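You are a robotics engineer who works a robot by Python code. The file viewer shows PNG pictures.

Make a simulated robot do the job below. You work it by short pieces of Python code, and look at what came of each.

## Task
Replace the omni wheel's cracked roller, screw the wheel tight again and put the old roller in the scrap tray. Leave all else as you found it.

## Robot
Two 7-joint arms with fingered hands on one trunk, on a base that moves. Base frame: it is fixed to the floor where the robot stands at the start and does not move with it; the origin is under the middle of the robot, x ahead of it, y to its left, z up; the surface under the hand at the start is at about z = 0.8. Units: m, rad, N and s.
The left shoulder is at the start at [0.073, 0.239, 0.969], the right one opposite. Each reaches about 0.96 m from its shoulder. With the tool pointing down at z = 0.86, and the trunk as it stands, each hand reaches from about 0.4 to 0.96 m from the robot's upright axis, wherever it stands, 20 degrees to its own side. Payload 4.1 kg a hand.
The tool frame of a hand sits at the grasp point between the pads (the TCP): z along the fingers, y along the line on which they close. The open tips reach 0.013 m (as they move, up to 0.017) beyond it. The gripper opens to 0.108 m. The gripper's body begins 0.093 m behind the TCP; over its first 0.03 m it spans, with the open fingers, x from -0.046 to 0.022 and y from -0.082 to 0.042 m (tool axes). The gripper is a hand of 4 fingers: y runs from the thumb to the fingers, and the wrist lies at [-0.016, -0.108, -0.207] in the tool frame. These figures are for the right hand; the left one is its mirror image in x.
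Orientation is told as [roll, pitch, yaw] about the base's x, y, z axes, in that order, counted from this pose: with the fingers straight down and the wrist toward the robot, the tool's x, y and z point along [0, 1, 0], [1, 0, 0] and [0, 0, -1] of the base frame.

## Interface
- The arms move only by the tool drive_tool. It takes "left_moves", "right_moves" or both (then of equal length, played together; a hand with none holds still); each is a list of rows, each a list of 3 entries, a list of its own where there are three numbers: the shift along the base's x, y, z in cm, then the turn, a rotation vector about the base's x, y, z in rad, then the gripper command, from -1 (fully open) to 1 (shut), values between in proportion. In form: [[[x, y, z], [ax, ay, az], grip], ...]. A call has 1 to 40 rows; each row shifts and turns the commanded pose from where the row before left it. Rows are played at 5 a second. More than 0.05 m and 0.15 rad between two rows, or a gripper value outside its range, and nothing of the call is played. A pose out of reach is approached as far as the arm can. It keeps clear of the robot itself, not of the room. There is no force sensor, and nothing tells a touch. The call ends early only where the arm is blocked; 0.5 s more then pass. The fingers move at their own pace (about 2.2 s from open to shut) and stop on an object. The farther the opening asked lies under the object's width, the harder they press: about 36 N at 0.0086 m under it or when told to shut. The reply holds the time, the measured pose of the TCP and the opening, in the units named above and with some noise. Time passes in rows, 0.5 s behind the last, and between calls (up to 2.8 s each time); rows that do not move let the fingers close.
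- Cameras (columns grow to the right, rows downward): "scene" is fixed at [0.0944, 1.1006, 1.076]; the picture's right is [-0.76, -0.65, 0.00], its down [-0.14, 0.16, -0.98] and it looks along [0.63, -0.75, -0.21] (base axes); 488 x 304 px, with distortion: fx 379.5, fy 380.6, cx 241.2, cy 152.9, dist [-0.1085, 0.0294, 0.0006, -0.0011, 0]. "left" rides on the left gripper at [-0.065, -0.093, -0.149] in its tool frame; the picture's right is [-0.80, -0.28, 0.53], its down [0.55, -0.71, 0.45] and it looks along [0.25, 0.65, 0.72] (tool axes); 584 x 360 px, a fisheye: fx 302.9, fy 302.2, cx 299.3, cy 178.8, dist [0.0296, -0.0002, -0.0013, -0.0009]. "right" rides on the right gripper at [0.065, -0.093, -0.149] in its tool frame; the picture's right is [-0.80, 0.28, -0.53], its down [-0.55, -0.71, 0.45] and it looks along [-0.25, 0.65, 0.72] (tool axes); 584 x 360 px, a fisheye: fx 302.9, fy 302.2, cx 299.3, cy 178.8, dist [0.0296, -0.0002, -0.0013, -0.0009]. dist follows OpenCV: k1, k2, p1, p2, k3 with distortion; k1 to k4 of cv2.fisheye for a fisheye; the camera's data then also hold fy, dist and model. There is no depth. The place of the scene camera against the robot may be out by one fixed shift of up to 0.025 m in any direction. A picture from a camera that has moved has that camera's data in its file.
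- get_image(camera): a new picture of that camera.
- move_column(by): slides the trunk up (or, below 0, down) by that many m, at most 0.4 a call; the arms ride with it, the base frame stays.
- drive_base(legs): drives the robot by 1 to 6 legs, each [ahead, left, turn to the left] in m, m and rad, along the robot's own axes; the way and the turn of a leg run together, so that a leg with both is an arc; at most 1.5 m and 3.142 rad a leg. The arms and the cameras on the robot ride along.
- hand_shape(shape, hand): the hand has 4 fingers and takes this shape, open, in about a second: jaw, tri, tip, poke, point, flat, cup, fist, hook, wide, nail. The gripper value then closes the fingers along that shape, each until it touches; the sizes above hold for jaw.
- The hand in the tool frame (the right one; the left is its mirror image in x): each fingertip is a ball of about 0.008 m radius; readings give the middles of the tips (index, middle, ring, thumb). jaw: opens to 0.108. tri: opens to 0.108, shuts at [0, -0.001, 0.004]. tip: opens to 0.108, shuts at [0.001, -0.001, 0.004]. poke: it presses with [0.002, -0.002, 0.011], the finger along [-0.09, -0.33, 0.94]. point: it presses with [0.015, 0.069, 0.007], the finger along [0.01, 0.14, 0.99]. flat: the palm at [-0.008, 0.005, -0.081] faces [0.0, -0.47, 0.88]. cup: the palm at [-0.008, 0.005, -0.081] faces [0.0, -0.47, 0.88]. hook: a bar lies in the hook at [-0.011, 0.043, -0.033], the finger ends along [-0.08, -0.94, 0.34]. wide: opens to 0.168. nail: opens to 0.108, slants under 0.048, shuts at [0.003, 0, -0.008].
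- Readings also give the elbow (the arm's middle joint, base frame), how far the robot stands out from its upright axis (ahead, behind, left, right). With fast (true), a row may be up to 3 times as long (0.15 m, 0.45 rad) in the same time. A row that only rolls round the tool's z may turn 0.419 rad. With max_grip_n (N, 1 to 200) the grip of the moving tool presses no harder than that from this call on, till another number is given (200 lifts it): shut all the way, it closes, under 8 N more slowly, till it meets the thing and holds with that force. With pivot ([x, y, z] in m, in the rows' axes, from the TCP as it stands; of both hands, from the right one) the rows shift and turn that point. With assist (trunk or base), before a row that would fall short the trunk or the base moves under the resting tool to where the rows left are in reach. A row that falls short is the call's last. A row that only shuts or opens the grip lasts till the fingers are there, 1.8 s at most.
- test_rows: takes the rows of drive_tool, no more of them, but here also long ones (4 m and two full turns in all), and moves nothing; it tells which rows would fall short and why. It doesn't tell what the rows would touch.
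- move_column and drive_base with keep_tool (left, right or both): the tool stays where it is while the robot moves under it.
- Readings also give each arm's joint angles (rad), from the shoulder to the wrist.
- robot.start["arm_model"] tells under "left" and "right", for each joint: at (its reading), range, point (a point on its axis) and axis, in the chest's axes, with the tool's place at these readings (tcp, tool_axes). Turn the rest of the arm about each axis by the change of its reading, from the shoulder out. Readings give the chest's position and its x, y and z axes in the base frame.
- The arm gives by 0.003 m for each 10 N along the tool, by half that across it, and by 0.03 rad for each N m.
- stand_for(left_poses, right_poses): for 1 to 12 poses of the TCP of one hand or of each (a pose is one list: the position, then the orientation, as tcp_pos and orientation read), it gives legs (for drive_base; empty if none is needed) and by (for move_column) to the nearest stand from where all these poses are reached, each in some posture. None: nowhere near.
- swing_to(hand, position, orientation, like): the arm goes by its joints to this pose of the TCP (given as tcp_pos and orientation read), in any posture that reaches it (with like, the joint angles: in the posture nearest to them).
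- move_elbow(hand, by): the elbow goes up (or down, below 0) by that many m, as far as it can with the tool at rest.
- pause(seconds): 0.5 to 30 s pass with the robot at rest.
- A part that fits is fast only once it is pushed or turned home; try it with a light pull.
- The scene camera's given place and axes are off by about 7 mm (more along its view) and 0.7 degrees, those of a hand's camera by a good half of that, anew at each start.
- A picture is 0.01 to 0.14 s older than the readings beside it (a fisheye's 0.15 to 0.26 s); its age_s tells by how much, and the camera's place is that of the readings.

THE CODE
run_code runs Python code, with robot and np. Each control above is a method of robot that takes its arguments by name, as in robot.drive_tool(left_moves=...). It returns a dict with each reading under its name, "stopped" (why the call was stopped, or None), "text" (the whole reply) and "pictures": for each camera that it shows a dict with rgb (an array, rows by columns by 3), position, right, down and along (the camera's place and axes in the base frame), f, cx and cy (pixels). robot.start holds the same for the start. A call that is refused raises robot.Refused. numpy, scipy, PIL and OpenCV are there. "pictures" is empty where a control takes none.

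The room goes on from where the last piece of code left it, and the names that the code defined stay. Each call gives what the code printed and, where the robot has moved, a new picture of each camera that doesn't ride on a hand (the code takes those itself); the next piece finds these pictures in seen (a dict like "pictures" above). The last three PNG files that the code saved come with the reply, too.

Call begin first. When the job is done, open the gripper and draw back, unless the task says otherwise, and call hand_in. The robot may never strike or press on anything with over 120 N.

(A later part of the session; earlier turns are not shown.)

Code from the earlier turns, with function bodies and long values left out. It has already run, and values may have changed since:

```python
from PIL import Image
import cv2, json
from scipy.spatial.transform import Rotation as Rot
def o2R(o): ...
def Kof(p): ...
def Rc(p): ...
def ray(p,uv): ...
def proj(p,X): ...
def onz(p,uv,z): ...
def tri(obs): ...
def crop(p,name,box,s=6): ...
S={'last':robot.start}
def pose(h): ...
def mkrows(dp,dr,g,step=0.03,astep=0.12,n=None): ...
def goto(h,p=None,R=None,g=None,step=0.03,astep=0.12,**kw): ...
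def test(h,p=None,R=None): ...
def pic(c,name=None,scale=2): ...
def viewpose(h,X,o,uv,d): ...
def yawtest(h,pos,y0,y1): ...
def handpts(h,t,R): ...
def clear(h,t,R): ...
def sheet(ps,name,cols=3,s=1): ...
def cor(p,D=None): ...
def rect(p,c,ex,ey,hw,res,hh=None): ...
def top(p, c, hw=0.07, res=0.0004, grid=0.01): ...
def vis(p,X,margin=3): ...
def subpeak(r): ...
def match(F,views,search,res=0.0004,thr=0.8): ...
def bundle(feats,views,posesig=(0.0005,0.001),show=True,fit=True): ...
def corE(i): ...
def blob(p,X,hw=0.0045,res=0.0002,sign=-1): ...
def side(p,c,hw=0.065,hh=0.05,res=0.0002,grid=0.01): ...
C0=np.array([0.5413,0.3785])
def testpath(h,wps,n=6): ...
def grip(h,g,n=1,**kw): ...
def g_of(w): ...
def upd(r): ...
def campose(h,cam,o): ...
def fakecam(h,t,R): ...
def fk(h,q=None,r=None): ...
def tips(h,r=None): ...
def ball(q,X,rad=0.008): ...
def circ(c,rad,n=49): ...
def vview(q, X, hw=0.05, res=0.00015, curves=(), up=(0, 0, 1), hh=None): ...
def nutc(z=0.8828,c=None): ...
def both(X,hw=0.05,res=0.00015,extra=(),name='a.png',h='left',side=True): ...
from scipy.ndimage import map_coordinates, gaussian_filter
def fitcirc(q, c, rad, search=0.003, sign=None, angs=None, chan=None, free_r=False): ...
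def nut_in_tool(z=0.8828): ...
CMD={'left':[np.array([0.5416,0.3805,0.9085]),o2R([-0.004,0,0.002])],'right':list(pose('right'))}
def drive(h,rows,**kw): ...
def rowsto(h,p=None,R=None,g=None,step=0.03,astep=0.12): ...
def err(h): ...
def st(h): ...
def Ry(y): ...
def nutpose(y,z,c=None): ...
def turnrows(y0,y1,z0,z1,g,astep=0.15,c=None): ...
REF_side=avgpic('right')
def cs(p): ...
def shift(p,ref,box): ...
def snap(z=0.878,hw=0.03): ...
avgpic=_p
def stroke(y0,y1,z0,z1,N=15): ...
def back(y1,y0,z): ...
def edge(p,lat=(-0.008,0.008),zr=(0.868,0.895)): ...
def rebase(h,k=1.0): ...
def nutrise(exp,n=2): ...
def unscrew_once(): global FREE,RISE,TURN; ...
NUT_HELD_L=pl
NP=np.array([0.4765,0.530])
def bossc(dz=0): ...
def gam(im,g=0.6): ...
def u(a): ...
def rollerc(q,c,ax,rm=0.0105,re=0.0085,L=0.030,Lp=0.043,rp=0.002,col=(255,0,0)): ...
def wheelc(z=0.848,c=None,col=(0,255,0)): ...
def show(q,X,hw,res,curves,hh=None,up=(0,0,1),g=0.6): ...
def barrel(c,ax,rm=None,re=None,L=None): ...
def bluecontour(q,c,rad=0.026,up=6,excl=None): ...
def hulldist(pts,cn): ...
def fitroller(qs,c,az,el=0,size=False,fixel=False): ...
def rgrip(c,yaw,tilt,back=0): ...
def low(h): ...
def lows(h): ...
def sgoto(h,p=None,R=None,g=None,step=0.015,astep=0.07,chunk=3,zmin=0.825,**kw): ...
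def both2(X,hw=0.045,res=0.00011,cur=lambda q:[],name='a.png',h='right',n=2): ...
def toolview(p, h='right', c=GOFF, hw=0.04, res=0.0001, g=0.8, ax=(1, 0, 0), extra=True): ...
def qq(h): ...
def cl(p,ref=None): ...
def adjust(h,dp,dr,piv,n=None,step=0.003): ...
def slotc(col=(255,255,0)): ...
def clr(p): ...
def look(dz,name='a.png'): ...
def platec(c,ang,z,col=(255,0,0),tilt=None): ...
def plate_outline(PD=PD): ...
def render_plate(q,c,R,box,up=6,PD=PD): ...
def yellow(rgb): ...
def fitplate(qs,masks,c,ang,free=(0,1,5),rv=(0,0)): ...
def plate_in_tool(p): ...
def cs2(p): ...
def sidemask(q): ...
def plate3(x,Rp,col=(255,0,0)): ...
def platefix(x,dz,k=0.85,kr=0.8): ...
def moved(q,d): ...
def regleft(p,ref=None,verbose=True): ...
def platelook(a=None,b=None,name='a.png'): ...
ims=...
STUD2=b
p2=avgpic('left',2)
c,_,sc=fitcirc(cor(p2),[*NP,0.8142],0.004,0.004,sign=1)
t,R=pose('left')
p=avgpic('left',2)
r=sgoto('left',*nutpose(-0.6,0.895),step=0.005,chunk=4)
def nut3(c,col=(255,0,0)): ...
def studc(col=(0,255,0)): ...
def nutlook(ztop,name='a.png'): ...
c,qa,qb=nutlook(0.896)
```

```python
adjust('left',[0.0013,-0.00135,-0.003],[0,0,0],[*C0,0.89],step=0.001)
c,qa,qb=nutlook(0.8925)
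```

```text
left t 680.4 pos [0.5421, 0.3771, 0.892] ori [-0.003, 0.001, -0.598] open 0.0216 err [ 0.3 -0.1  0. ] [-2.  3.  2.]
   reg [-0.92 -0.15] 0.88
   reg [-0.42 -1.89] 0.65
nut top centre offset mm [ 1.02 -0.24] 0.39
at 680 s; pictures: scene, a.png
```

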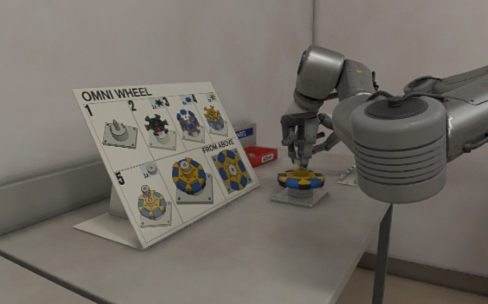

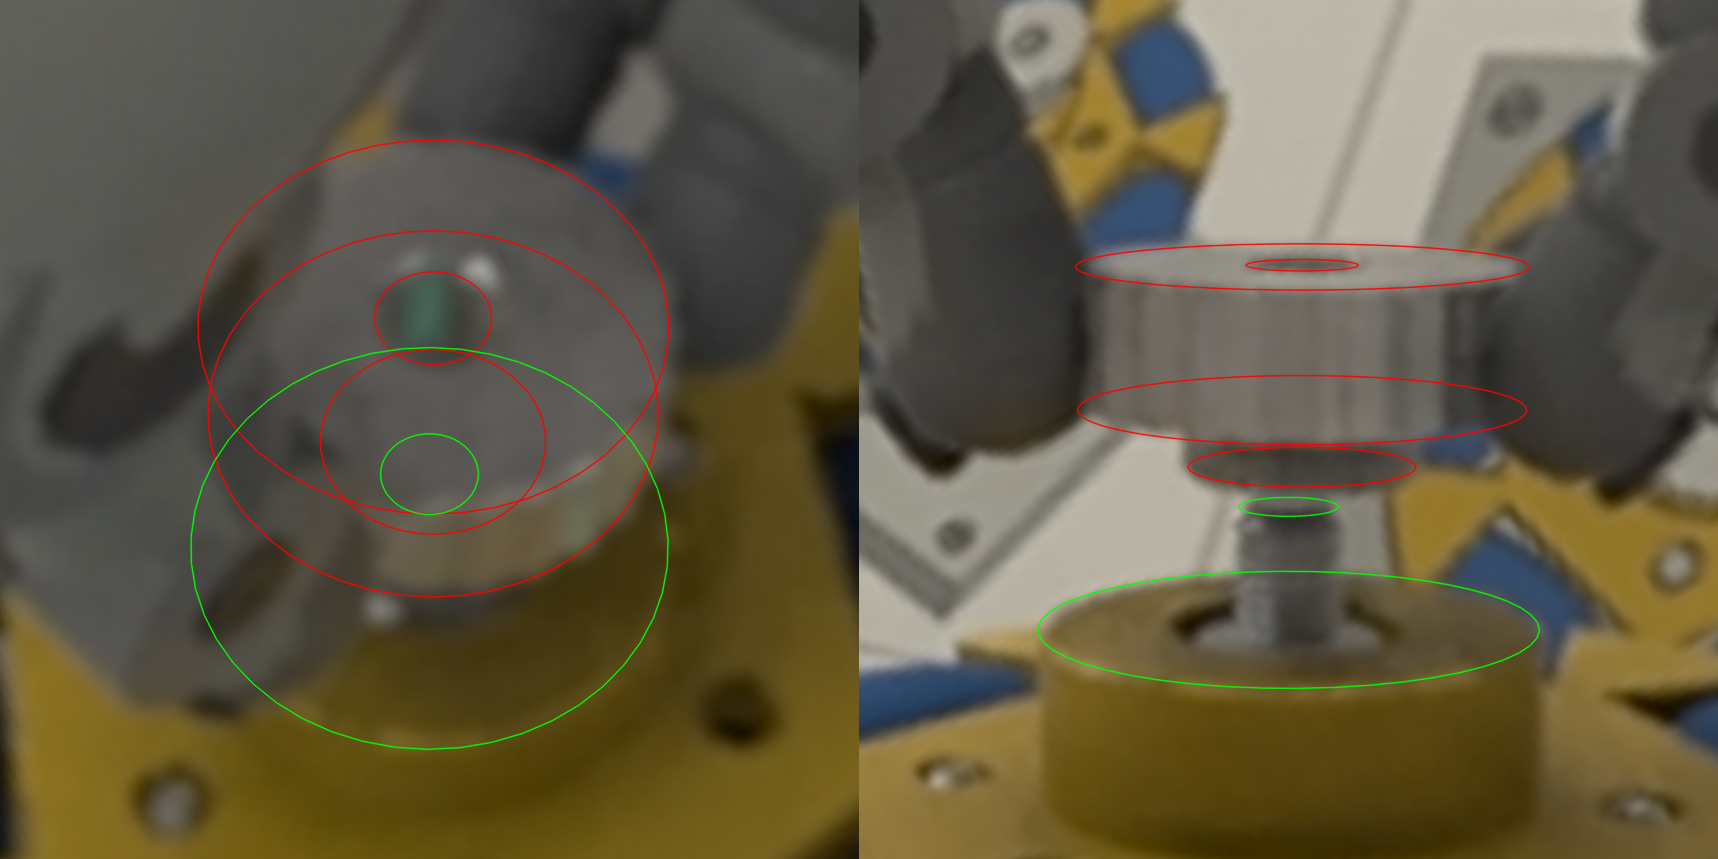

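```python
adjust('left',[-0.0007,0.0002,-0.0015],[0,0,0],[*C0,0.89],step=0.001)
c,qa,qb=nutlook(0.891,'a.png')
adjust('left',[0,0,-0.0045],[0,0,0],[*C0,0.89],step=0.001); print(S['last']['left_fingertips'])
c,qa,qb=nutlook(0.8872,'b.png')
```

```text
left t 681.9 pos [0.5412, 0.3782, 0.8896] ori [-0.003, 0.001, -0.598] open 0.0216 err [ 0.1  0.8 -0.9] [-2.  3.  2.]
   reg [-0.41 -1.39] 0.89
   reg [-0.1  -3.02] 0.67
nut top centre offset mm [0.07 0.44] 0.38
left t 684.0 pos [0.5416, 0.3772, 0.8852] ori [0.0, -0.003, -0.599] open 0.0216 err [ 0.5 -0.2 -0.8] [-2. -2.  1.]
[[-0.0098, 0.0163, 0.0044], [0.0097, 0.0196, 0.0041], [0.0268, -0.0038, -0.0715], [0.0014, -0.0221, 0.0032]]
   reg [-0.1  -0.85] 0.88
   reg [ 0.07 -2.6 ] 0.66
nut top centre offset mm [-0.36  0.3 ] 0.4
at 684 s; pictures: scene, a.png, b.png
```

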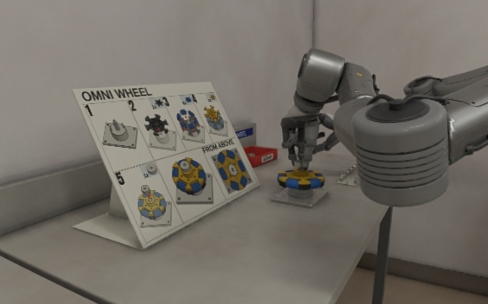

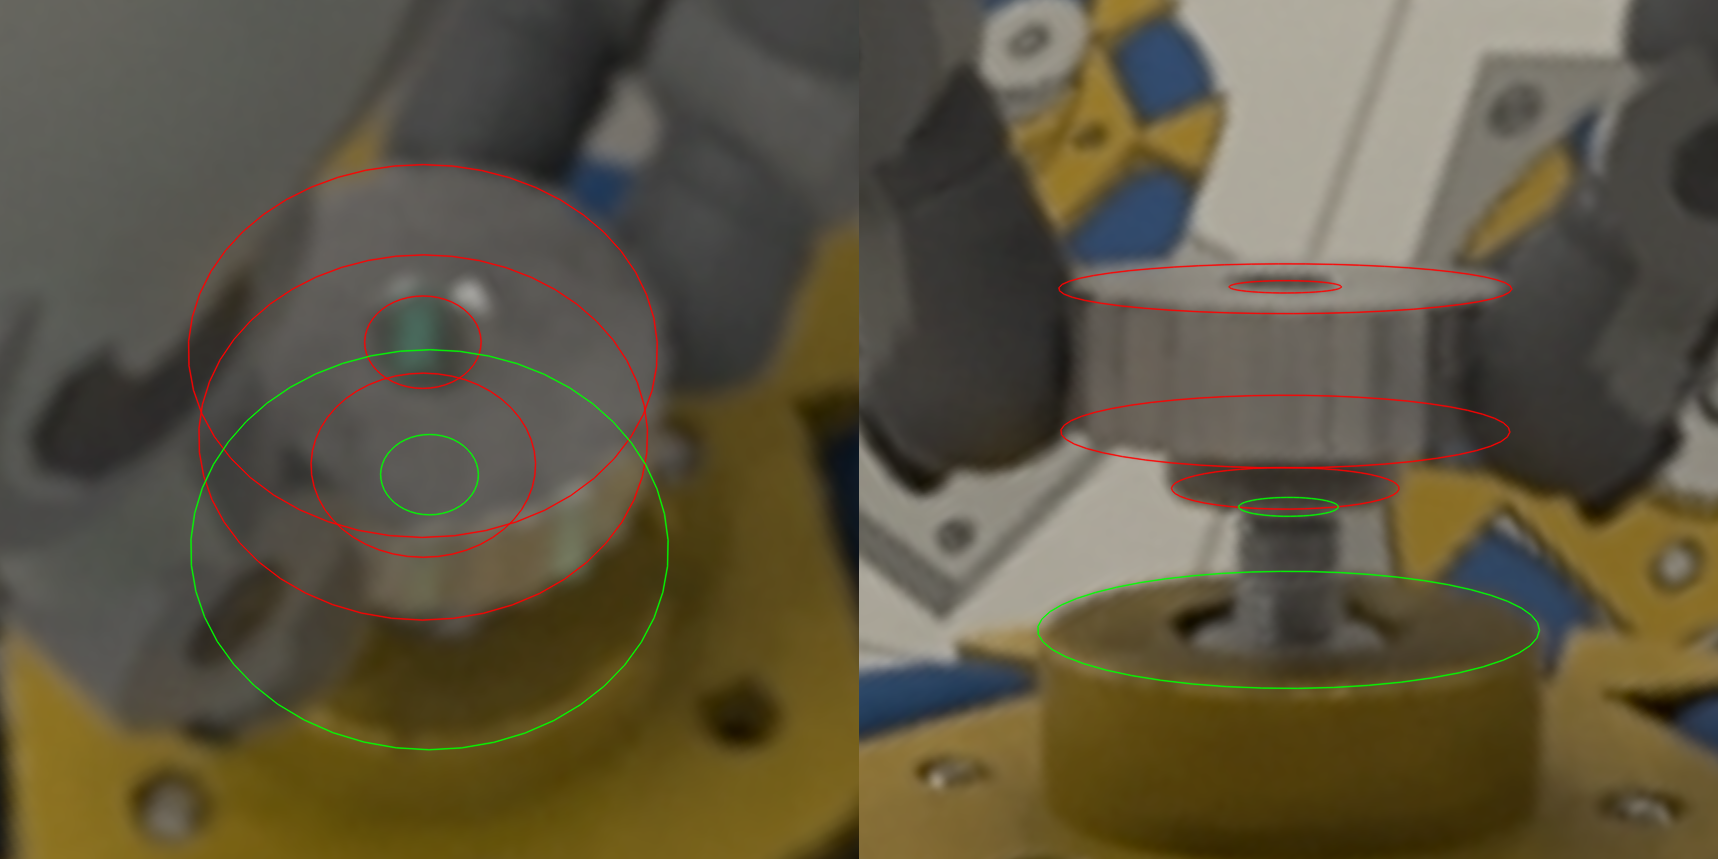

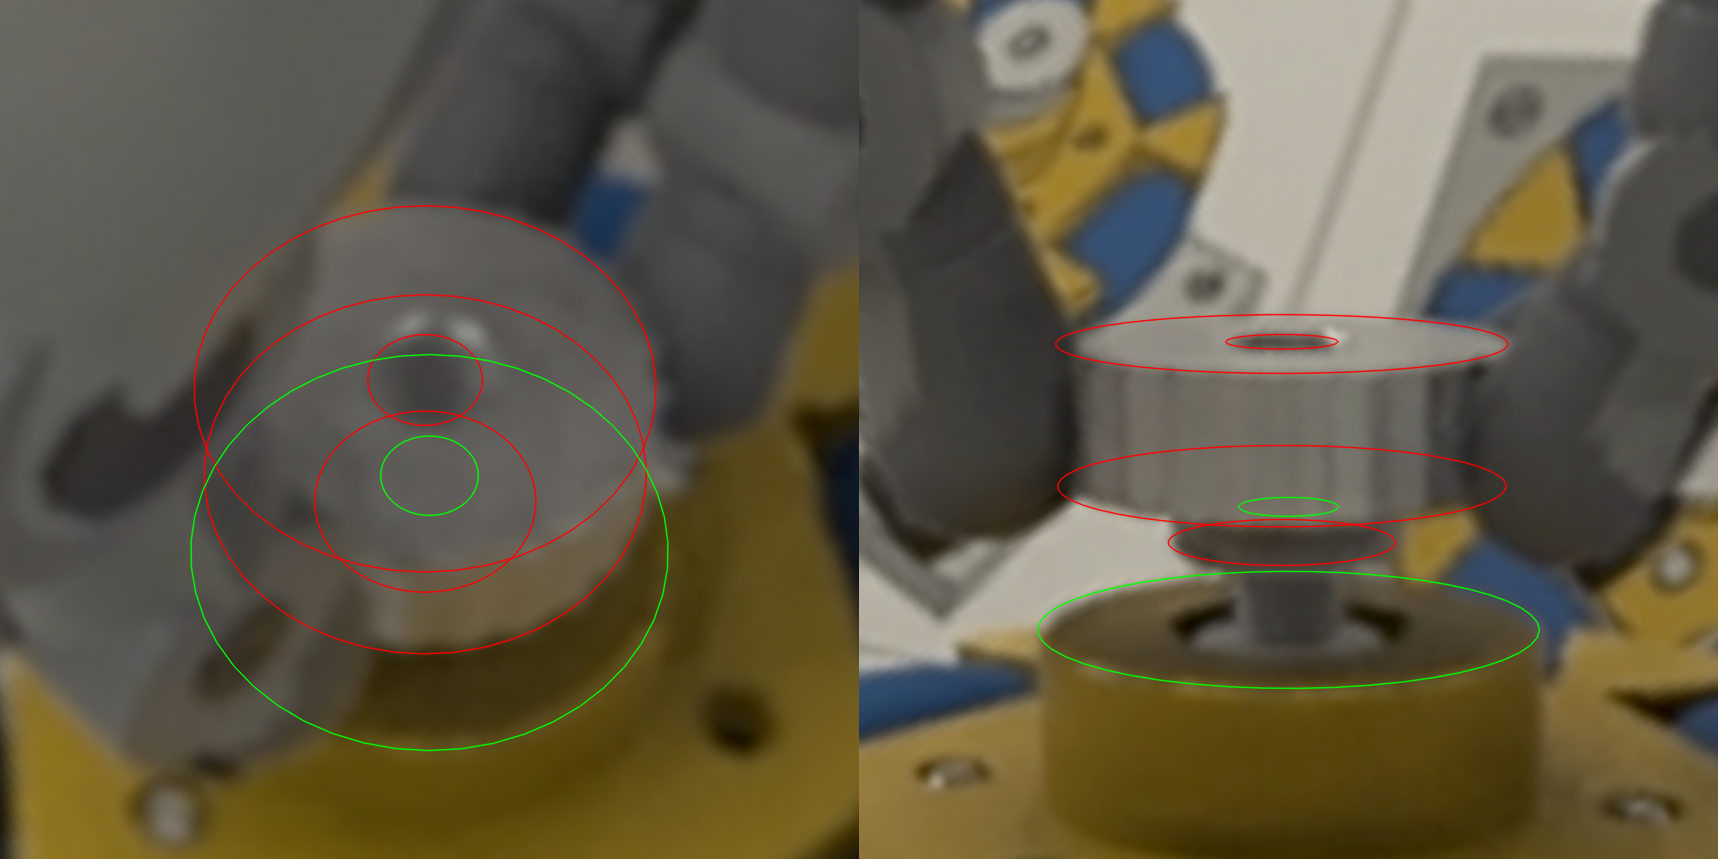

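```python
def edges(q):
    im=side(q,[*C0,0.872],0.02,0.02,0.0001,grid=1).astype(float); z=0.872+(200-np.arange(401))*0.0001
    return im,z
def nutgap(q,exp,lat=(-0.008,0.008)):
    # height of the disc's lower edge over the boss's near top edge
    im,z=edges(q); sl=slice(int(200+lat[0]/0.0001),int(200+lat[1]/0.0001))
    def pk(g,m):
        i=np.argmin(np.where(m,g,1e9)); return z[i]-0.0001*0.5*(g[i-1]-g[i+1])/(g[i-1]-2*g[i]+g[i+1])
    g=np.gradient(gaussian_filter(im[:,sl,2].mean(1),2))
    zn=pk(g,np.abs(z-(0.8691+exp))<0.002)
    return zn
def teeth(q):
    return rect(q,np.r_[C0,0.848]+0.0545*u(np.radians(249.5)),u(np.radians(339.5)),[0,0,-1],0.009,0.0001,0.006)
def bossz(q):
    T=side(cs(REF_side),[*C0,0.854],0.02,0.006,0.0001,grid=1).astype(np.float32); I=side(q,[*C0,0.854],0.022,0.008,0.0001,grid=1).astype(np.float32)
    return subpeak(cv2.matchTemplate(I,T,cv2.TM_CCOEFF_NORMED))
ZR=nutgap(cs(REF_side),0); sB=bossz(cs2(STUD2)); print(ZR,sB)
ZR2=ZR-sB[0][1]*0.0001
def rise(exp,n=3,lat=(-0.008,0.008)):
    p=avgpic('right',n); q=cs2(p); return nutgap(q,exp+ZR2-ZR,lat)-ZR2,q
print('rise now',rise(0.005)[0])
NOFF=np.array([0.0002,-0.0011,0]); t,R=CMD['left']; CC=(t+R@NOFF)[:2]; ZC=t[2]-0.0007; print(CC,ZC)
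r=drive('left',turnrows(-0.6,1.1,ZC,ZC,1.0,astep=0.1,c=CC)); upd(robot.pause(seconds=0.5)); st('left'); qq('left'); print(lows('left'))
r1,q1=rise(0.005,lat=(-0.009,-0.003)); print(r1)
r=drive('left',turnrows(1.1,-1.0,ZC,ZC-0.0005,1.0,astep=0.08,c=CC)); upd(robot.pause(seconds=0.5)); st('left'); print(S['last']['left_fingertips'])
r2,q2=rise(0.005); print(r2)
sheet([show(q,[*C0,0.878],0.03,0.0001,studc(),g=0.9) for q in (q1,q2)],'a.png',cols=2)
```

```text
0.8691353716947631 (array([-3.1822,  0.7252], dtype=float32), 0.9321547746658325)
rise now 0.005176807681054774
[0.5403 0.3782] 0.8853
left t 688.4 pos [0.5411, 0.3785, 0.884] ori [0.003, -0.001, 1.094] open 0.0222 err [ 0.1 -0.6 -1.3] [ 2.  2. -6.]
   q [ 1.22  1.04 -1.27  2.27  1.06 -2.02  2.5 ]
{'elbow': ([0.35, 0.61], 1.015), 'motor': ([0.38, 0.28], 1.017), 'cap': ([0.51, 0.29], 1.065), 'fore': ([0.39, 0.51], 1.03)}
0.004853058792592013
left t 694.8 pos [0.5398, 0.3782, 0.8845] ori [0.0, -0.004, -1.007] open 0.0218 err [-0.9  1.  -0.3] [-3. -2. -7.]
[[-0.0101, 0.0172, 0.0036], [0.0089, 0.0191, 0.0045], [0.0268, -0.0038, -0.0715], [0.0014, -0.0221, 0.0032]]
0.00503782308313705
at 695 s; pictures: scene, a.png
```

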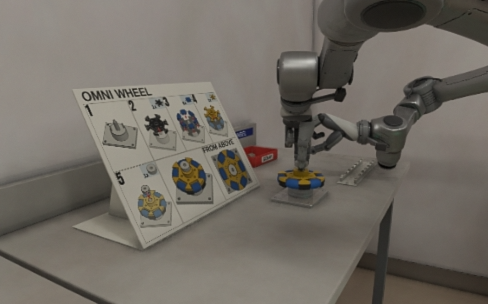

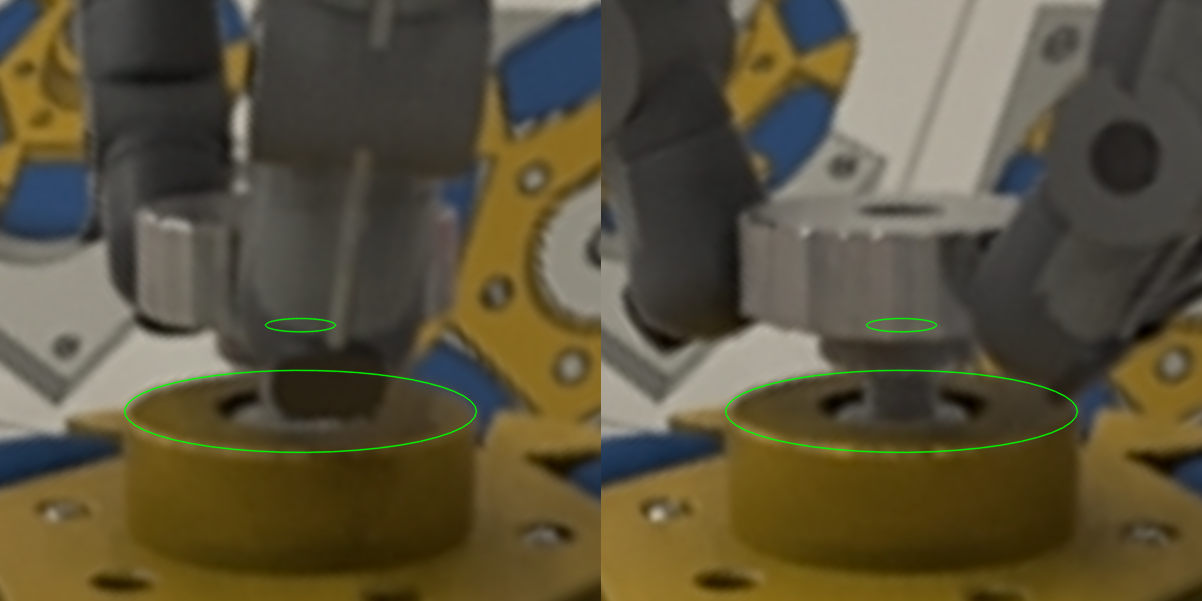

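```python
NOFF=np.array([0.0003,0.0,0]); CC=C0.copy()
Y1,Y0=0.9,-1.1
def release(): 
    grip('left',g_of(0.032),1); grip('left',g_of(0.048),1)
def screw_once(rs,N=12,press=0.0007,ycur=Y0):
    z=0.8815+rs/1.09
    rebase('left',0.35)
    drive('left',turnrows(ycur,Y1,z,z,g_of(0.048),astep=0.15,c=CC)); upd(robot.pause(seconds=0.5)); e0=err('left')[0]
    r=grip('left',1.0,1,max_grip_n=N); upd(robot.pause(seconds=0.8))
    r=drive('left',turnrows(Y1,Y0,z-press,z-press-0.0004,1.0,astep=0.1,c=CC))
    print('  start err',e0,'end',r['left_opening'],*err('left'),r['left_fingertips'][:2],lows('left')['elbow'])
    bad=r.get('bad')
    release(); upd(robot.pause(seconds=0.5))
    r2,q=rise(rs-0.0003); print('rise mm',round(r2*1000,2))
    ims.append(show(q,[*C0,0.876],0.03,0.00014,studc(),g=0.9))
    return r2,bad
release(); upd(robot.pause(seconds=0.5)); RS,q=rise(0.005); print('released',RS)
ims=[show(q,[*C0,0.876],0.03,0.00014,studc(),g=0.9)]
RS,bad=screw_once(RS,ycur=-1.0)
if not bad: RS,bad=screw_once(RS)
sheet(ims,'a.png',cols=3)
```

```text
released 0.004800661231402437
  start err [-2.2  0.9  0.1] end 0.0244 [-0.2  0.2  1.1] [-7. -5. -2.] [[-0.0104, 0.0199, 0.004], [0.0099, 0.0189, 0.0038]] ([0.25, 0.68], 1.12)
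rise mm 4.44
  start err [-0.1 -0.4 -0.5] end 0.0235 [-0.8 -0.6 -0.6] [-1. -2.  1.] [[-0.0103, 0.0184, 0.0052], [0.0085, 0.0191, 0.0038]] ([0.25, 0.68], 1.127)
rise mm 4.04
at 724 s; pictures: scene, a.png
```

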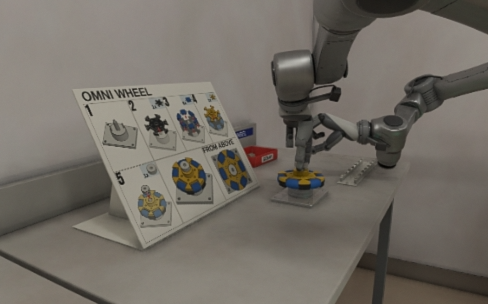

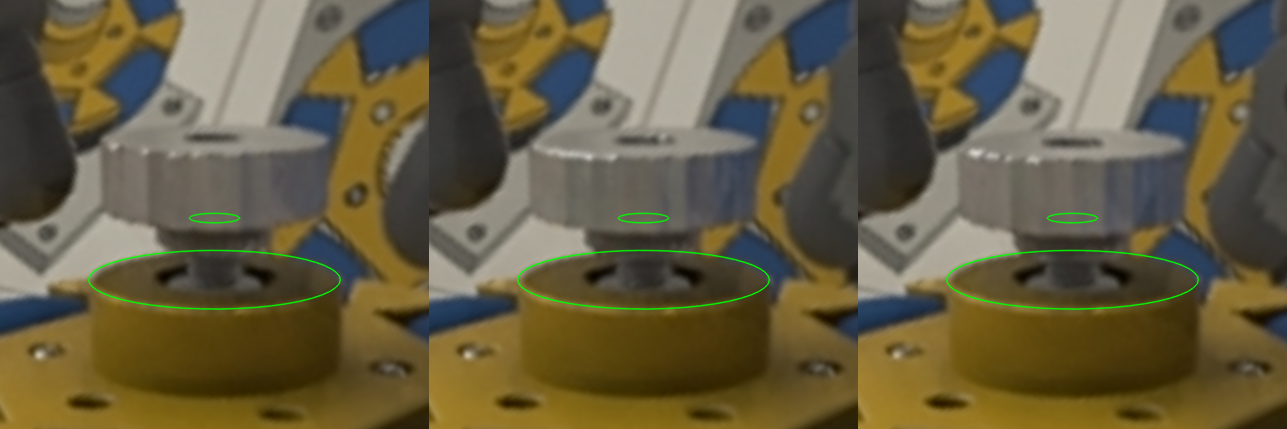

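```python
ims=[]
for k in range(9):
    old=RS; RS,bad=screw_once(RS)
    if bad or not 0.0002<old-RS<0.0007 or RS<0.0006: break
sheet(ims,'a.png',cols=5,s=0.85); qq('left')
```

```text
start err [-0.4 -1.4  1.6] end 0.0238 [ 0.7 -0.2  0.3] [-1. -3. -1.] [[-0.0088, 0.0201, 0.0049], [0.0102, 0.0175, 0.0044]] ([0.25, 0.68], 1.128)
rise mm 3.56
  start err [-1.3 -0.3  0.3] end 0.0232 [0.1 0.5 1.1] [-3.  3.  1.] [[-0.0104, 0.0172, 0.0051], [0.0101, 0.0176, 0.004]] ([0.25, 0.68], 1.126)
rise mm 3.13
  start err [-1.  -0.6  1.3] end 0.0258 [-0.  -1.3  1.4] [-8. -4. -2.] [[-0.0098, 0.0179, 0.0039], [0.0094, 0.0189, 0.0051]] ([0.25, 0.68], 1.132)
rise mm 2.63
  start err [-1.  -1.1  1.1] end 0.0258 [-1.4  0.1  2.5] [-1.  0.  5.] [[-0.0088, 0.0183, 0.0041], [0.0097, 0.0188, 0.0042]] ([0.25, 0.68], 1.131)
rise mm 2.2
  start err [-0.2  0.5 -0.4] end 0.0227 [ 0.7 -1.2  1.2] [-2. -4.  3.] [[-0.0095, 0.0186, 0.0051], [0.0093, 0.0174, 0.0039]] ([0.25, 0.67], 1.138)
rise mm 1.89
  start err [-0.8  1.   0.5] end 0.0226 [1.4 0.2 1.7] [-7. -1. -3.] [[-0.0099, 0.0175, 0.0056], [0.0088, 0.0178, 0.0041]] ([0.26, 0.67], 1.145)
rise mm 1.52
  start err [-1.2  1.1  0. ] end 0.0253 [-0.   0.3  2.1] [ 3. -1.  1.] [[-0.0107, 0.0186, 0.0042], [0.0105, 0.0192, 0.005]] ([0.26, 0.67], 1.153)
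rise mm 1.12
  start err [ 0.2 -0.4  0.1] end 0.0254 [ 0.7 -1.1  0.4] [ 3. -3.  2.] [[-0.0099, 0.0188, 0.0042], [0.0091, 0.0184, 0.0046]] ([0.26, 0.66], 1.164)
rise mm 0.74
  start err [-0.1 -0.2  0.3] end 0.0236 [-0.8 -0.7 -0.1] [-4.  0.  7.] [[-0.0092, 0.0174, 0.0045], [0.0089, 0.0181, 0.0045]] ([0.26, 0.66], 1.173)
rise mm 0.28
   q [ 1.76  1.4  -2.    2.13  1.88 -0.42 -0.29]
at 845 s; pictures: scene, a.png
```

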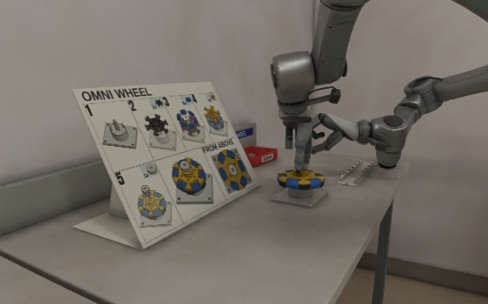

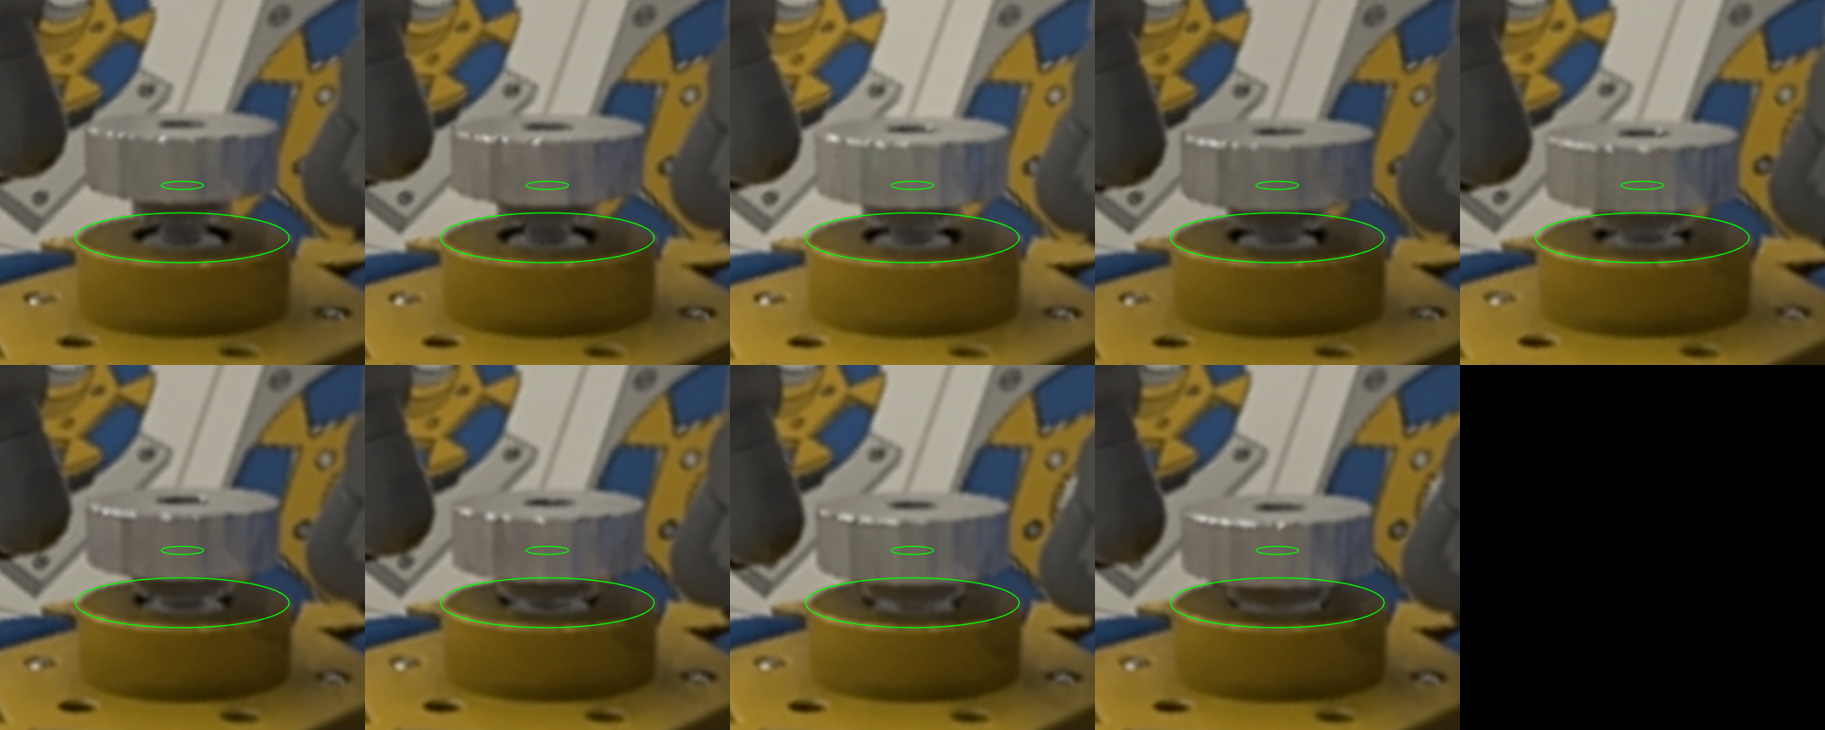

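```python
upd(robot.move_elbow(hand='left',by=-0.07)); qq('left'); st('left')
def tighten(y0,y1,N,step=0.2,ycur=Y0,z=0.8812):
    rebase('left',0.35)
    drive('left',turnrows(ycur,y0,z,z,g_of(0.048),astep=0.15,c=CC)); upd(robot.pause(seconds=0.5)); print('start',*err('left')); qq('left')
    r=grip('left',1.0,1,max_grip_n=N); r=upd(robot.pause(seconds=1.0)); print('grip',r['left_opening'],*err('left'),r['left_fingertips'][:2],r['left_fingertips'][3])
    y=y0; seq=[]
    while y>y1+1e-6:
        yn=max(y1,y-step); r=drive('left',turnrows(y,yn,z,z,1.0,astep=0.05,c=CC)); y=yn
        T=np.array(r['left_fingertips'])*1000
        print(round(y,2),r['left_opening'],*err('left'),'idx',T[0,:2],'mid',T[1,:2],'th',T[3,:2])
        seq.append(pic('left'))
        if r.get('bad') or err('left')[1][2]>30 or r['left_opening']<0.014: break
    return y,seq
y,seq=tighten(0.9,-1.1,36)
sheet([p['rgb'][195:285,260:360] for p in seq],'a.png',cols=5,s=3.5)
```

```text
q [ 1.35  1.44 -1.5   2.14  1.7  -0.62 -0.19]
left t 845.7 pos [0.5401, 0.3779, 0.8809] ori [-0.001, 0.001, -1.092] open 0.0484 err [-0.9 -0.5 -0.2] [0. 1. 8.]
start [-0.4  0.4  0.7] [1. 6. 3.]
   q [ 1.3   1.12 -1.41  2.32  0.99 -1.84  2.36]
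grip 0.0239 [-1.2  0.3 -0.4] [-2.  8. -0.] [[-0.0089, 0.0185, 0.0044], [0.01, 0.0179, 0.0031]] [0.0014, -0.0214, 0.0028]
0.7 0.0203 [-0.3  0.2  0.6] [ 3.  4. -0.] idx [-9.5 17.1] mid [ 6.4 17.6] th [  1.4 -21.4]
0.5 0.0207 [-0.4 -0.7  0. ] [-2.  4.  5.] idx [-10.  18.] mid [10.8 17.2] th [  0.6 -21.1]
0.3 0.0212 [-0.2  0.6  0.6] [ 4.  3. -1.] idx [-8.2 17. ] mid [ 8.9 16.7] th [  0.6 -21.1]
0.1 0.0203 [-0.1  0.7  0.6] [5. 1. 4.] idx [-10.1  16.9] mid [ 8.3 17.6] th [  1.3 -20.8]
-0.1 0.0203 [-1.   0.6  0.6] [ 0.  3. -1.] idx [-10.5  16.9] mid [13.2 16. ] th [  1.1 -20.6]
-0.3 0.0201 [-0.8  0.6  0.7] [1. 3. 1.] idx [-10.5  16.9] mid [13.2 16. ] th [  1.1 -20.6]
-0.5 0.0191 [1.3 1.7 0.8] [-1.  4.  9.] idx [-10.5  16.9] mid [ 9.2 15.9] th [  0.8 -20.6]
-0.7 0.0195 [1.6 1.6 0.6] [-2. -2. 15.] idx [-10.5  16.9] mid [ 9.9 17.7] th [  0.8 -20.5]
-0.9 0.0187 [2.9 3.2 0.8] [-3. -5. 10.] idx [-10.8  17.8] mid [ 8.9 15. ] th [  0.8 -20.5]
-1.1 0.0207 [ 4.1  3.3 -0.1] [-0. -6. 12.] idx [-5.  20.8] mid [ 8.3 14.2] th [  0.5 -18.7]
at 866 s; pictures: scene, a.png
```

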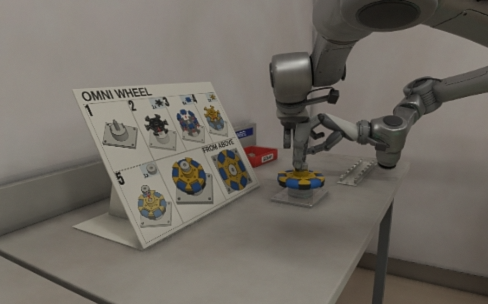

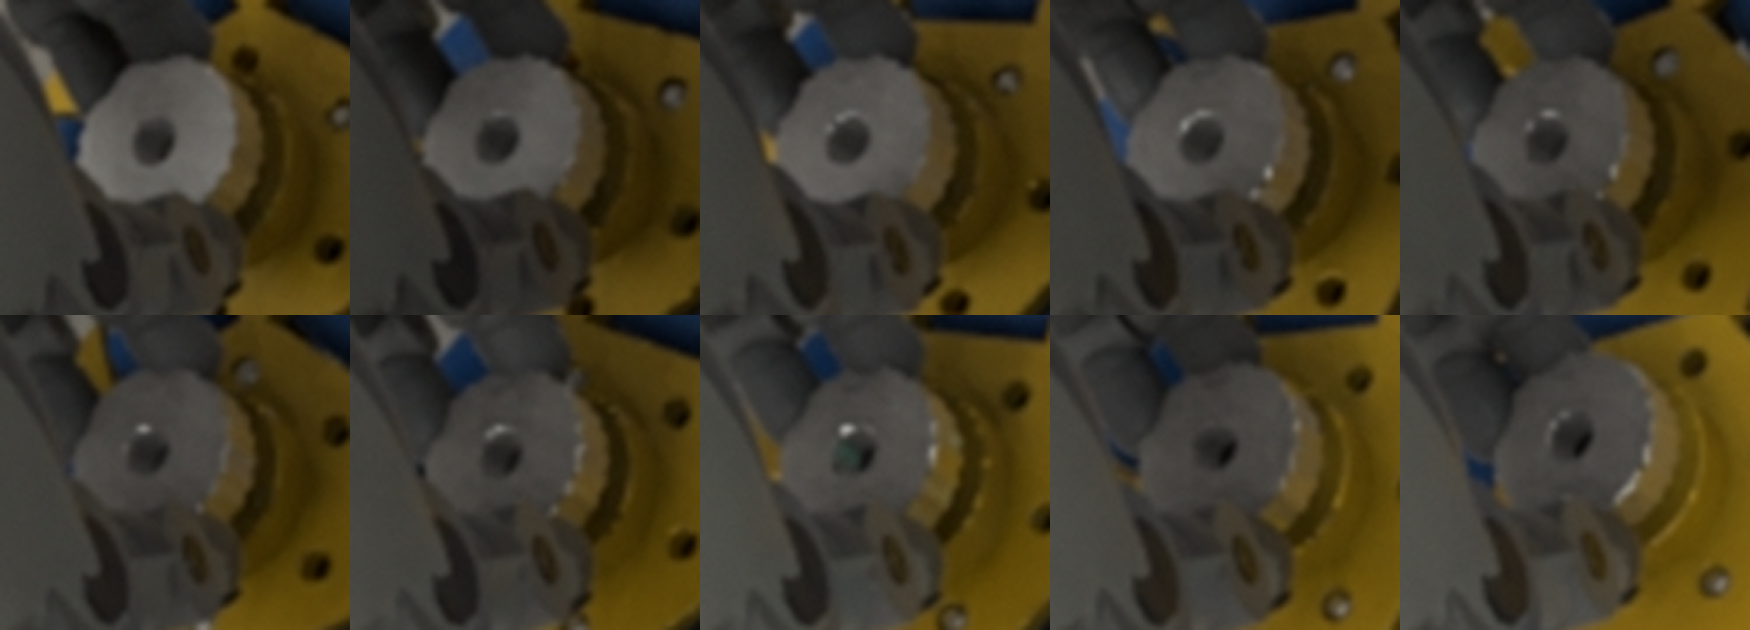

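```python
release(); upd(robot.pause(seconds=0.5)); st('left')
drive('left',turnrows(-1.1,-1.0,0.8812,0.8812,g_of(0.048),c=CC)); upd(robot.pause(seconds=0.5))
RS,qA=rise(0.0,n=6); print('rise mm',RS*1000)
y,seq=tighten(-0.3,-0.8,36,step=0.1,ycur=-1.0)
release(); upd(robot.pause(seconds=0.5))
drive('left',turnrows(y,-1.0,0.8812,0.8812,g_of(0.048),c=CC)); upd(robot.pause(seconds=0.5))
RS,qB=rise(0.0,n=6); print('rise mm',RS*1000)
sheet([show(q,[*C0,0.874],0.022,0.000075,[],g=0.9,hh=0.016) for q in (cs(REF_side),qA,qB)],'a.png',cols=3)
```

```text
left t 868.3 pos [0.5405, 0.3787, 0.8824] ori [0.002, 0.0, -1.101] open 0.0479 err [-0.5  0.3  1.2] [ 1. -2. -1.]
rise mm 0.05828278966590883
start [-0.6  0.5  1.5] [ 3. -2.  2.]
   q [ 1.24  1.44 -1.5   2.35  0.78 -0.89  1.22]
grip 0.0182 [ 0.8  2.3 -0.7] [ 3. -2.  2.] [[-0.01, 0.0181, 0.0047], [0.0087, 0.0167, 0.0039]] [0.0002, -0.0214, 0.0029]
-0.4 0.0182 [ 1.   3.6 -0.1] [ 4.  2. 10.] idx [-6.5 19.8] mid [10.1 13.7] th [  1.1 -19.8]
-0.5 0.0188 [0.9 5.1 0.1] [ 7. -2. 13.] idx [-3.4 20.7] mid [11.7 12.1] th [  1.1 -19.8]
-0.6 0.0169 [ 0.6  4.  -0.4] [-1. -3. 16.] idx [-12.   18.9] mid [12.2 13.5] th [  1.2 -18.7]
-0.7 0.0144 [ 4.8  5.4 -0.5] [ 4. -5. 13.] idx [-19.1  16.4] mid [10.2 11. ] th [  1.7 -18.5]
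-0.8 0.0165 [ 4.6  6.6 -0.2] [-0. -4. 13.] idx [-6.4 20.7] mid [11.1  7.3] th [ -0.3 -17. ]
rise mm -0.16898780201968222
at 883 s; pictures: scene, a.png
```

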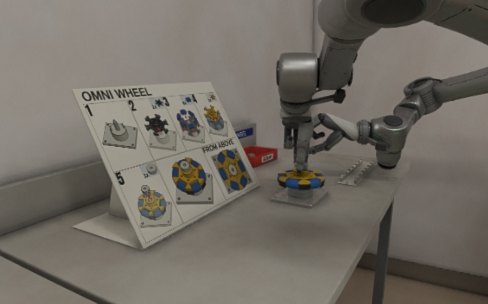

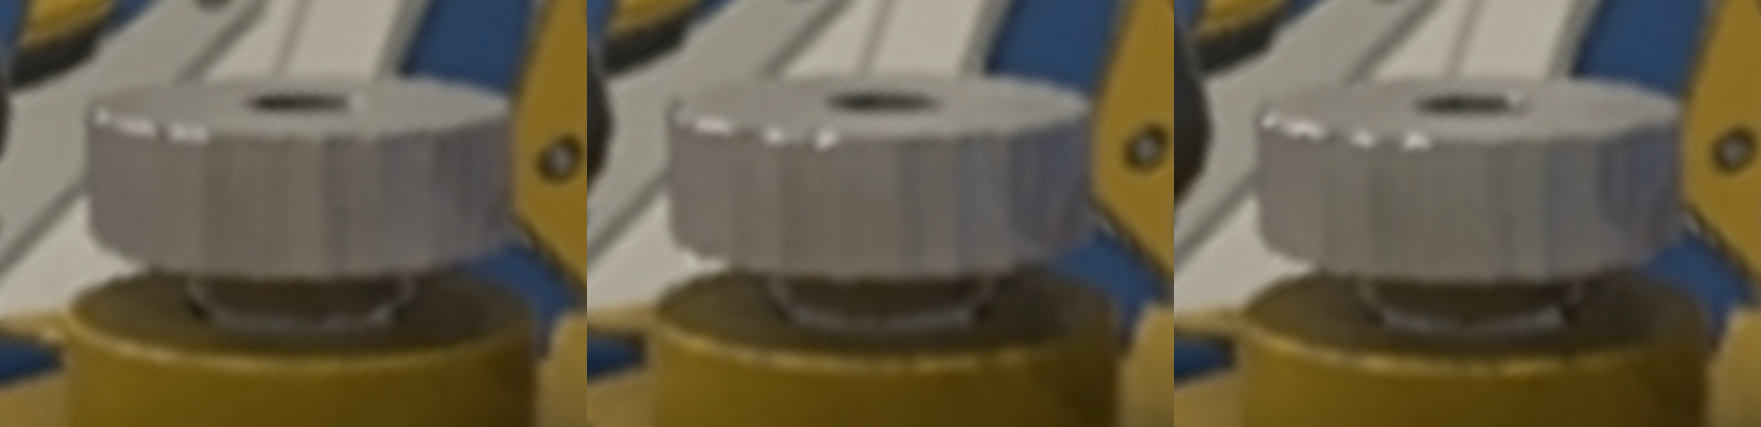

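```python
def unwrap(q,z0=0.8735,z1=0.8815,r=0.0154):
    d=q['position'][:2]-C0; a0=np.arctan2(d[1],d[0]); th=a0+np.linspace(-1.1,1.1,440); zz=np.linspace(z1+0.003,z0-0.003,90)
    T,Z=np.meshgrid(th,zz); X=np.stack([C0[0]+r*np.cos(T),C0[1]+r*np.sin(T),Z],-1)
    uv=proj(q,X.reshape(-1,3)).reshape(90,440,2).astype(np.float32); im=cv2.remap(q['rgb'],uv[...,0],uv[...,1],cv2.INTER_CUBIC)
    return np.clip((im.astype(float)-60)*2.5,0,255).astype(np.uint8)
QS=[qA,qB]
for k in range(2):
    y,seq=tighten(-0.75,-0.91,36,step=0.08,ycur=-1.0)
    release(); upd(robot.pause(seconds=0.5))
    drive('left',turnrows(y,-1.0,0.8812,0.8812,g_of(0.048),c=CC)); upd(robot.pause(seconds=0.5))
    RS,q=rise(0.0,n=8); print('rise mm',RS*1000); QS.append(q)
sheet([unwrap(q) for q in QS],'a.png',cols=1,s=2.5)
```

```text
start [-0.1 -1.5 -0.3] [6. 0. 4.]
   q [ 1.42  1.48 -1.65  2.26  1.18 -0.59  0.55]
grip 0.0185 [0.9 1.1 0.2] [ 4.  0. 10.] [[-0.0108, 0.017, 0.0033], [0.0101, 0.0163, 0.0028]] [0.0011, -0.0201, 0.003]
-0.83 0.0197 [ 0.1  1.1 -0.2] [ 2. -1.  2.] idx [-6.9 19.1] mid [13.1 15.3] th [  1.1 -20.1]
-0.91 0.0189 [0.1 1.5 0. ] [-1. -3.  3.] idx [-6.9 19.1] mid [14.5 14.1] th [  1.2 -19.9]
rise mm -0.058615186196875335
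start [-0.2 -0.2  0.3] [ 4.  4. -3.]
   q [ 1.43  1.48 -1.65  2.26  1.2  -0.58  0.53]
grip 0.0199 [-0.4 -0.7  0.3] [ 3.  2. -5.] [[-0.004, 0.0191, 0.0041], [0.0128, 0.0144, 0.002]] [0.0014, -0.0213, 0.0031]
-0.83 0.0199 [-0.5  0.7  0.8] [ 3. -3.  7.] idx [-4.  19.1] mid [11.8 15.9] th [  1.4 -21.3]
-0.91 0.0186 [ 3.6  1.8 -0.9] [ 2. -4. 10.] idx [-7.  18.5] mid [ 9.9 13.8] th [  0.4 -19.9]
rise mm -0.028536779295040837
at 903 s; pictures: scene, a.png
```

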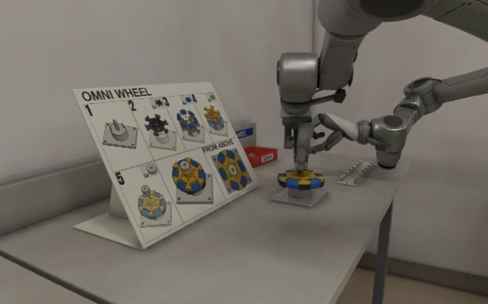

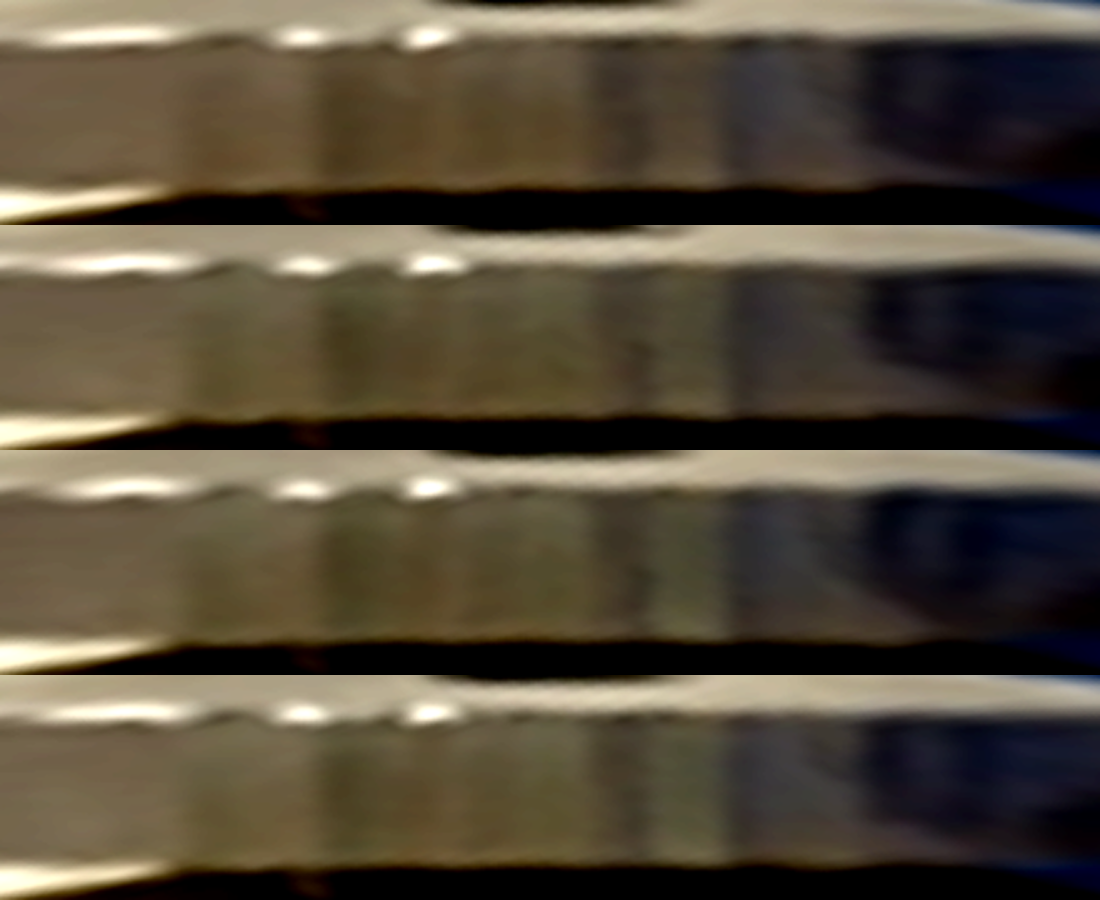

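```python
r=sgoto('left',*nutpose(-1.0,0.94),step=0.01,chunk=6)
upd(robot.move_elbow(hand='left',by=-0.05))
r=sgoto('left',[0.545,0.43,0.945],o2R([0,0.1,-0.5]),step=0.02,chunk=3); qq('left')
t,R=viewpose('left',[*C0,0.86],[0.05,0.25,-0.3],(430,180),0.24); print(t,clear('left',t,R))
if not r.get('bad') and clear('left',t,R)[0]>0.03: r=sgoto('left',t,R,step=0.015,chunk=3)
upd(robot.pause(seconds=0.6)); a=avgpic('left',4); b=avgpic('right',4)
Image.fromarray(gam(top(cor(a),[*C0,0.853],0.065,0.00016,grid=0),0.8)).save('a.png')
sheet([show(q,[*C0,0.858],0.065,0.00015,[],g=0.8,hh=0.04) for q in (cs(REF_side),cs2(b))],'b.png',cols=2)
```

```text
left t 904.4 pos [0.5415, 0.3781, 0.9398] ori [0.0, 0.002, -0.997] open 0.0473 err [ 0.5 -0.2 -0.2] [2. 1. 3.]
    {'elbow': ([0.23, 0.68], 1.148), 'motor': ([0.41, 0.42], 1.112), 'cap': ([0.53, 0.5], 1.104), 'fore': ([0.32, 0.62], 1.153)}
left t 908.2 pos [0.5453, 0.4312, 0.9443] ori [-0.003, 0.1, -0.501] open 0.0473 err [ 0.3  1.2 -0.7] [-3.  1. -1.]
    {'elbow': ([0.21, 0.7], 1.11), 'motor': ([0.39, 0.43], 1.095), 'cap': ([0.51, 0.51], 1.132), 'fore': ([0.29, 0.63], 1.124)}
   q [ 1.25  1.55 -1.26  2.24  1.37 -0.92  0.59]
[0.5634 0.4625 0.9282] (np.float64(0.041), np.float64(0.896))
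left t 910.0 pos [0.5643, 0.4635, 0.9279] ori [0.048, 0.252, -0.297] open 0.0473 err [ 0.9  1.  -0.3] [-1.  2.  3.]
    {'elbow': ([0.24, 0.69], 1.102), 'motor': ([0.43, 0.42], 1.09), 'cap': ([0.54, 0.5], 1.127), 'fore': ([0.33, 0.62], 1.117)}
at 911 s; pictures: scene, a.png, b.png
```

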